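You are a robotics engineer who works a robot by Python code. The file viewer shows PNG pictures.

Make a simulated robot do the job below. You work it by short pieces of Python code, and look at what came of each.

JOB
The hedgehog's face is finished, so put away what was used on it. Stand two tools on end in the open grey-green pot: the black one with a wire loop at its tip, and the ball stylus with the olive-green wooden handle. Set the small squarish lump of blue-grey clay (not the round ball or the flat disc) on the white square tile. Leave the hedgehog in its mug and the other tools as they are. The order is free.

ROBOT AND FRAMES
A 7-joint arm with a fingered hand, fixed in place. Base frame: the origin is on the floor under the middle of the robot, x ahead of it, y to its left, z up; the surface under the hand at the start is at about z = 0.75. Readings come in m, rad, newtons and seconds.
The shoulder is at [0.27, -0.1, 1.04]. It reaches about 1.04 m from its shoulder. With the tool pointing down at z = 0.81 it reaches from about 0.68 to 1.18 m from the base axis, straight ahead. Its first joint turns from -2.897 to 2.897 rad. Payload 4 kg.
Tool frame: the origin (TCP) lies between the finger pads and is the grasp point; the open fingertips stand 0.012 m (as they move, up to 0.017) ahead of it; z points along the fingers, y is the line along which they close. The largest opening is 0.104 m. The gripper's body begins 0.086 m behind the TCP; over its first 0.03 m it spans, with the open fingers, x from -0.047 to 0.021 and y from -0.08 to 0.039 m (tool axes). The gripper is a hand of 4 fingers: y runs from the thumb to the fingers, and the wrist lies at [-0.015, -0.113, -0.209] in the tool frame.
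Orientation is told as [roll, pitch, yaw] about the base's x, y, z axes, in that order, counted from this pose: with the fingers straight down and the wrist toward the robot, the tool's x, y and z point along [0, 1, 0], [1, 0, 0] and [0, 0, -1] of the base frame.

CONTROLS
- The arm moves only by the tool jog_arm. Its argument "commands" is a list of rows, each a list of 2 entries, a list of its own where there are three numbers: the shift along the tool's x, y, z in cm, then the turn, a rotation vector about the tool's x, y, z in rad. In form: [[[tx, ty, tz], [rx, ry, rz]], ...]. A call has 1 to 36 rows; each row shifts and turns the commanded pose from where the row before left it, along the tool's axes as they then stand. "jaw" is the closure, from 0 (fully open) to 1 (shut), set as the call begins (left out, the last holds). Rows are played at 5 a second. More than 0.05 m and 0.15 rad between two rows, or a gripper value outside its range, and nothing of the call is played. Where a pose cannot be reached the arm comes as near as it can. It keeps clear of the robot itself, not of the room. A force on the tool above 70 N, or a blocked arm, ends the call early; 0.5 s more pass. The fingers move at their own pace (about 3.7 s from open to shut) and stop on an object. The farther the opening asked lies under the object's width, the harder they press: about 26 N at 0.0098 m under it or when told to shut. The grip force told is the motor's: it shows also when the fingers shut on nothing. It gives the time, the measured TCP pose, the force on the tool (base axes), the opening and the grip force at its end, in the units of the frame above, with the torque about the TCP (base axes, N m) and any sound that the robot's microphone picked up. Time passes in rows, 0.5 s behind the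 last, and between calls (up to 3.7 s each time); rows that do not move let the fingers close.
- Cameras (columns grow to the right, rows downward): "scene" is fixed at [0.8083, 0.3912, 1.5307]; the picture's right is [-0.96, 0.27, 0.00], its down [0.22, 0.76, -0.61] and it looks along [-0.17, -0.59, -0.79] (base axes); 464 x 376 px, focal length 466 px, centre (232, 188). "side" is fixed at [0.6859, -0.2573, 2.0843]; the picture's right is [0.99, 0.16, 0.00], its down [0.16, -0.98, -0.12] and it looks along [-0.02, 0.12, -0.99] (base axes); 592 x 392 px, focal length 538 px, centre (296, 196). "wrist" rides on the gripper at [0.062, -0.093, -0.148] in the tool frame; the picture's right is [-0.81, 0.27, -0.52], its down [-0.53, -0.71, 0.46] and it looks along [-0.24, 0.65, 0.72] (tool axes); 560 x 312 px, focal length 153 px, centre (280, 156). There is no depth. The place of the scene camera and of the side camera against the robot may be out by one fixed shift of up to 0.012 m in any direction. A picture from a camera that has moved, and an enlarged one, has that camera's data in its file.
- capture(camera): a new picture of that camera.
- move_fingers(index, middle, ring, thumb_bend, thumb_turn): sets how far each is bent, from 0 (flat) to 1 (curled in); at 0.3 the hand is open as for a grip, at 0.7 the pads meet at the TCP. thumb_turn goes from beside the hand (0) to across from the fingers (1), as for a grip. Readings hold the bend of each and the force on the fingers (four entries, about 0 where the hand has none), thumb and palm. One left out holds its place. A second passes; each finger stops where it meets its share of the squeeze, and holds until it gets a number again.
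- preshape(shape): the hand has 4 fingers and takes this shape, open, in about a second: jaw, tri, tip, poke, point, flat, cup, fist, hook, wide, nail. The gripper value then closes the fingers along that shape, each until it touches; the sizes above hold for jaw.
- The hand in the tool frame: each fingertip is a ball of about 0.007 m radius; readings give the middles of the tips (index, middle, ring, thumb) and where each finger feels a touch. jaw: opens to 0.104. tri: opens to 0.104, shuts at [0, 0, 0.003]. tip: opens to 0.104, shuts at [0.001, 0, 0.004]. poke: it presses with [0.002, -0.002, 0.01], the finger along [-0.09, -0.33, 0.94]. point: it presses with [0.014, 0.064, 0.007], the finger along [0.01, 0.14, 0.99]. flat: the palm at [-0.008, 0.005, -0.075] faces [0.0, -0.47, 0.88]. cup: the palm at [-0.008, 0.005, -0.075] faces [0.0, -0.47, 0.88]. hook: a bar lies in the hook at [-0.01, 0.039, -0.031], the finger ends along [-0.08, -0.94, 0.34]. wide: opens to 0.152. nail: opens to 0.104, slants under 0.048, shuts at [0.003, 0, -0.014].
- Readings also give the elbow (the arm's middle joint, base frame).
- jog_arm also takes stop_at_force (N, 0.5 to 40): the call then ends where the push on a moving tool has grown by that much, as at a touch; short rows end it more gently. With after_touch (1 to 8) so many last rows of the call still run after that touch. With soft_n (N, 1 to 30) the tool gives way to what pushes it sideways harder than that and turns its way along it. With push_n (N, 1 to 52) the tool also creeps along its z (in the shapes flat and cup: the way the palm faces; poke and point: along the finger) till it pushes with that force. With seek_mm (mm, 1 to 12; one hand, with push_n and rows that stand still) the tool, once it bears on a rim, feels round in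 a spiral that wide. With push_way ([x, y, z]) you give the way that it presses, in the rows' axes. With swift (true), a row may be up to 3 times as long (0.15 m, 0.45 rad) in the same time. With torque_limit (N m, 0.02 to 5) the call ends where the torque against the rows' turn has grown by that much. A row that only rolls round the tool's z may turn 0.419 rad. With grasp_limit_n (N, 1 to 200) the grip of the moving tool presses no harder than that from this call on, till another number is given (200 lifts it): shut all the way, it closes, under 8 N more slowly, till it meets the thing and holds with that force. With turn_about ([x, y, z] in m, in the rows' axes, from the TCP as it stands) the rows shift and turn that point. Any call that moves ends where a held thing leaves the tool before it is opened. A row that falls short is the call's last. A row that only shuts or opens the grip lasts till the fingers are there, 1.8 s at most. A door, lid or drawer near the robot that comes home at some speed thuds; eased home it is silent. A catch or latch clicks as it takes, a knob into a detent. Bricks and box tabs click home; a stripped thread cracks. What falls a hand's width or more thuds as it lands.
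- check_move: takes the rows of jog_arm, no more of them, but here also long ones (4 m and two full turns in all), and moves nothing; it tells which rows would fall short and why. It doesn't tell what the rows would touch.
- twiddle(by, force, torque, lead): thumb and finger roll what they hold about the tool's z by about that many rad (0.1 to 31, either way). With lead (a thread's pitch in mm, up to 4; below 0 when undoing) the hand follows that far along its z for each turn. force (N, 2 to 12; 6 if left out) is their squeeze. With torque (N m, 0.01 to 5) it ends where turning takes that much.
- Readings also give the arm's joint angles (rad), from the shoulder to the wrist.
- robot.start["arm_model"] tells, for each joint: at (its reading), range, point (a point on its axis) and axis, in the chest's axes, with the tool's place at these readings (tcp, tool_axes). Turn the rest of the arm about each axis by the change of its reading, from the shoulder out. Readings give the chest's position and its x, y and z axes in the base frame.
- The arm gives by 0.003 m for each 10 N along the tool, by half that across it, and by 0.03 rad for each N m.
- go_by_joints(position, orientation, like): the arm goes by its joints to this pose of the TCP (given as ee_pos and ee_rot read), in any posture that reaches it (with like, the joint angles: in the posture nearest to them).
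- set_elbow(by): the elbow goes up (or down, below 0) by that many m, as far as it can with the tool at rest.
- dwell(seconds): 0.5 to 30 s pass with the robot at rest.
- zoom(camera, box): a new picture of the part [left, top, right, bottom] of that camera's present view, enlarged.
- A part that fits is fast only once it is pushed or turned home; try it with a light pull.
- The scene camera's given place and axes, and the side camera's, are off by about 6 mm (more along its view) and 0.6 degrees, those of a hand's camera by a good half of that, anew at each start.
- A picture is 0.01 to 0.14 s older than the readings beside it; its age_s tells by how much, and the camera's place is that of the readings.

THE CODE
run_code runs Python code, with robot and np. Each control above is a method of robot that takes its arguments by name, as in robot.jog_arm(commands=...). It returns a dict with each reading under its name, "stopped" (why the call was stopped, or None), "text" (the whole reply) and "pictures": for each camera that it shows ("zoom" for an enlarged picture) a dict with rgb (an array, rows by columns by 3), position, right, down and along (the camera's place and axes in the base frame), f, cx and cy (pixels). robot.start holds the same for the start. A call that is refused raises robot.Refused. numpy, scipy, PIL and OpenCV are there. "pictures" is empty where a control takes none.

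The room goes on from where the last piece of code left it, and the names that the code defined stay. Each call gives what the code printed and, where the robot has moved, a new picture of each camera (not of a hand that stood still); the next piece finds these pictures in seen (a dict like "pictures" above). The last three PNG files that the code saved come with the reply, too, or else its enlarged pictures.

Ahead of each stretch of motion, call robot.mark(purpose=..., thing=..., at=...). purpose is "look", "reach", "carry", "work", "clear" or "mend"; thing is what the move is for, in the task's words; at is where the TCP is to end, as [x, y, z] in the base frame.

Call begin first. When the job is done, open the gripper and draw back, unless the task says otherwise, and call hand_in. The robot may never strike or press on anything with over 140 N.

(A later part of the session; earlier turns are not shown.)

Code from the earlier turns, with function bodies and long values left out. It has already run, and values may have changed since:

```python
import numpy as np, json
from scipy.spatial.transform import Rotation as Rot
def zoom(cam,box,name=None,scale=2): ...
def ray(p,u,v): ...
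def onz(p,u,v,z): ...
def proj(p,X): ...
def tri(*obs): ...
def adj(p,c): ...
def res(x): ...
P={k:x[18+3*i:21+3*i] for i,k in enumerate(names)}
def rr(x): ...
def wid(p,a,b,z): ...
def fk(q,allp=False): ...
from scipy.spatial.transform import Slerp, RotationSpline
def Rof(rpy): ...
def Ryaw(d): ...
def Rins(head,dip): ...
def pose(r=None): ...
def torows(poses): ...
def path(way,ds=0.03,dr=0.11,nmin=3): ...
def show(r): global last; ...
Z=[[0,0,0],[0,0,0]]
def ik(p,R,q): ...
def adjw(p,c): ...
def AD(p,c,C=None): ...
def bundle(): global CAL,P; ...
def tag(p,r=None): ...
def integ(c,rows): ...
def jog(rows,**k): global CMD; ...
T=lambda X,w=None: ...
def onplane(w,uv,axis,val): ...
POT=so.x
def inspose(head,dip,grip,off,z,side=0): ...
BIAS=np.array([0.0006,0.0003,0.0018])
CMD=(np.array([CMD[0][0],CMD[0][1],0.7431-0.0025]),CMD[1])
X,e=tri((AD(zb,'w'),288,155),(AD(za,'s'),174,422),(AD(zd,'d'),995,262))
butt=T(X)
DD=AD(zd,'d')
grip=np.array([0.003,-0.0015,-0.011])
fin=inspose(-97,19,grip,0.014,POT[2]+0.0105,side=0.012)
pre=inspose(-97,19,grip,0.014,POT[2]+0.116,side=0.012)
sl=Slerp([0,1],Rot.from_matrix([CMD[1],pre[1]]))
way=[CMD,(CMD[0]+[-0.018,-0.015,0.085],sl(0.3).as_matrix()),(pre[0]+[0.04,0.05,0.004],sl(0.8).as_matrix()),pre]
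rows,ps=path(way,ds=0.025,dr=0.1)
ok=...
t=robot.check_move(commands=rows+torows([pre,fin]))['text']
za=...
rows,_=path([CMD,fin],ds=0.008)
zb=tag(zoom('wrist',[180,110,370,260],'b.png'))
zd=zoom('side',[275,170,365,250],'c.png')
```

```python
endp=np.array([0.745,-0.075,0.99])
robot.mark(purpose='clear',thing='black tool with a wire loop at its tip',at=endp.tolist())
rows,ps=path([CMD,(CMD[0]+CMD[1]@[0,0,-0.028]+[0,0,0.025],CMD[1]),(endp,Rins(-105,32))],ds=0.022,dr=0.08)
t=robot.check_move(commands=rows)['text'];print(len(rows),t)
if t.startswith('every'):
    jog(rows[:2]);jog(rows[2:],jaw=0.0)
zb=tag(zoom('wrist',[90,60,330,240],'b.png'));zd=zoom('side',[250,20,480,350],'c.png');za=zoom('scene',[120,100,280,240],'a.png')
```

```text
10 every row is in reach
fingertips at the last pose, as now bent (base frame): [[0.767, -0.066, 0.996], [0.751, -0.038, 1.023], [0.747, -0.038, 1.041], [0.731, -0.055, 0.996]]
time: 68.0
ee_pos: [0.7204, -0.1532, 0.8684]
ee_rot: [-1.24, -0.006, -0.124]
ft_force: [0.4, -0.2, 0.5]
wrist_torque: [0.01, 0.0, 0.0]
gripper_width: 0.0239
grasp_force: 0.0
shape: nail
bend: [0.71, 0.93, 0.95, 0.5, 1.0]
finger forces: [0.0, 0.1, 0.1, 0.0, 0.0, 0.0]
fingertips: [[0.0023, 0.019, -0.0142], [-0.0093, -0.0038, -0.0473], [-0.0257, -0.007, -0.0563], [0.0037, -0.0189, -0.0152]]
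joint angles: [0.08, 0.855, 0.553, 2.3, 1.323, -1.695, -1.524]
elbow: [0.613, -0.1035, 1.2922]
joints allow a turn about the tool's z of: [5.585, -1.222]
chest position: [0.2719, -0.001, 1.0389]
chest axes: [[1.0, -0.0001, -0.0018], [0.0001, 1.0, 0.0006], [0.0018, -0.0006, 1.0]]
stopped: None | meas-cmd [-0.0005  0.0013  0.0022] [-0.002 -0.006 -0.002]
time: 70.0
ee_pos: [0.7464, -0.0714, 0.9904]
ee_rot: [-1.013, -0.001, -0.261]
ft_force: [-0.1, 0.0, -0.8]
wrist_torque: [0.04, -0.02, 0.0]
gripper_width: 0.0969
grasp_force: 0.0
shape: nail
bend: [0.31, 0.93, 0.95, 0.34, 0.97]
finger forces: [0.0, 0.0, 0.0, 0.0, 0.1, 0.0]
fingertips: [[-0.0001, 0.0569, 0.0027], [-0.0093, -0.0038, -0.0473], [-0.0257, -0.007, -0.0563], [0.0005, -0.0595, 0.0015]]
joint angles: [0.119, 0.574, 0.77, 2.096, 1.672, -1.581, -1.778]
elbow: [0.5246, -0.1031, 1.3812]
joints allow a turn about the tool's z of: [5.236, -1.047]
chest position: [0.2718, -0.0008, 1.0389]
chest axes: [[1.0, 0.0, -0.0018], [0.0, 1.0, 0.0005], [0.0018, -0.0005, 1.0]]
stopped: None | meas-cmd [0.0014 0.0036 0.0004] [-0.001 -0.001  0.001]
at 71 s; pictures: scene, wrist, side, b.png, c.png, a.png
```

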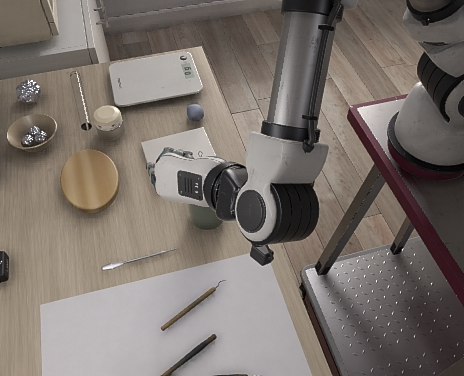

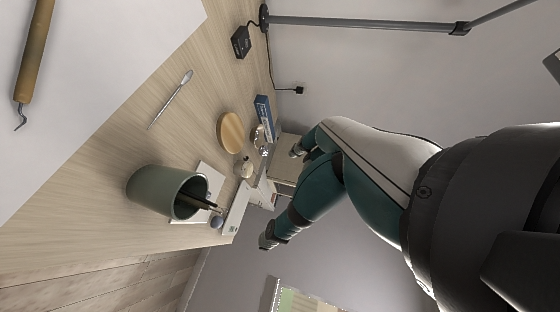

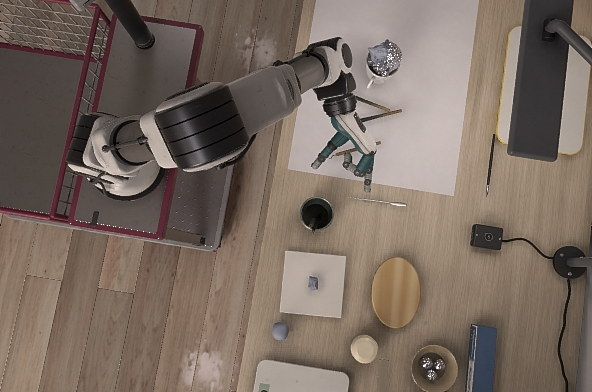

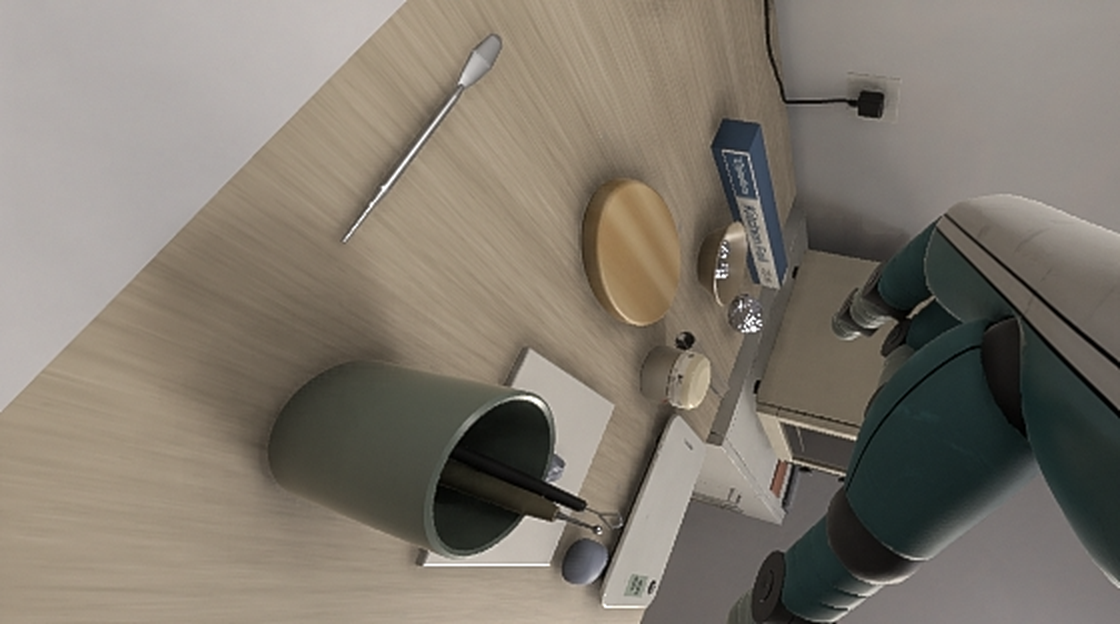

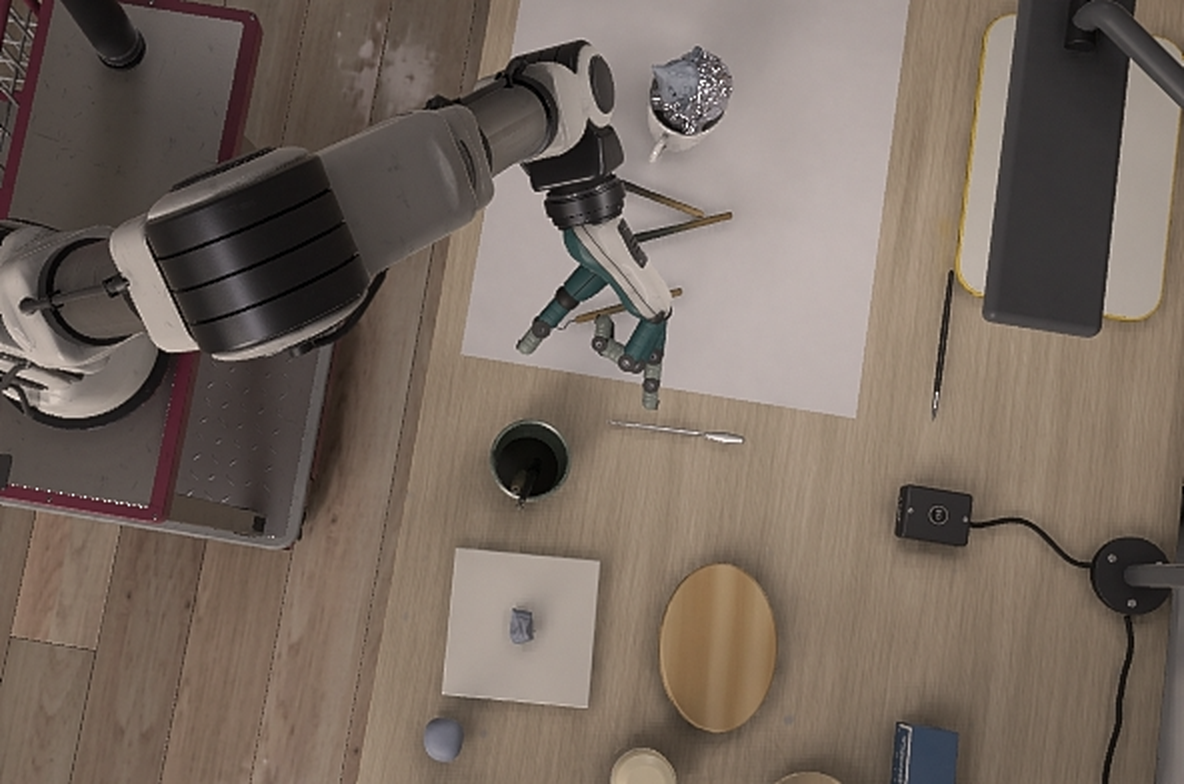

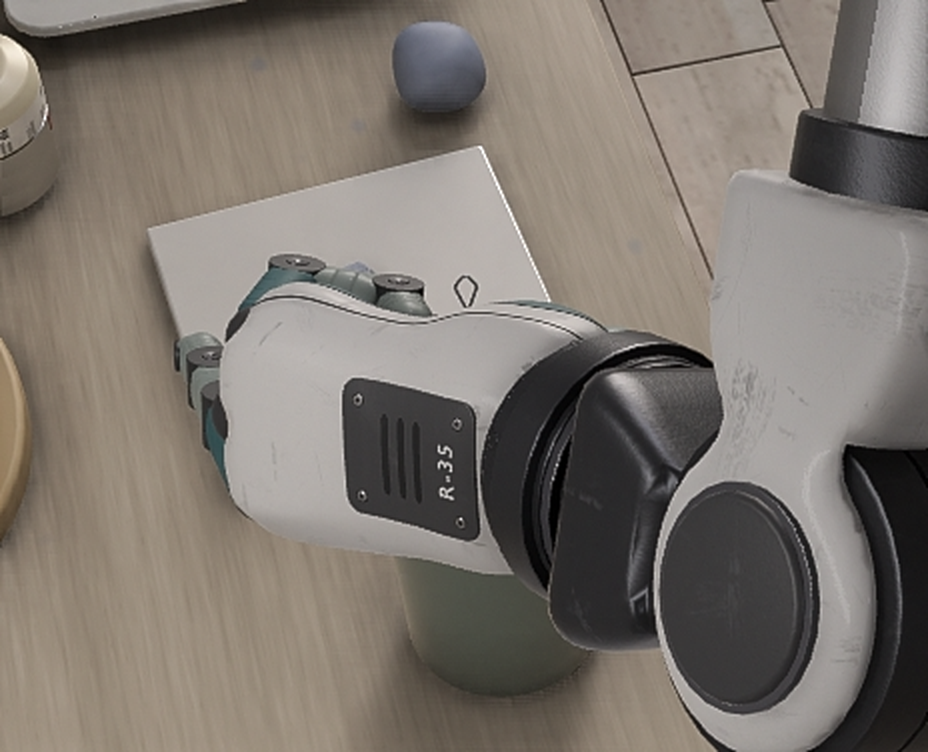

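Request:
hand_in()

```text
Handed in.
```

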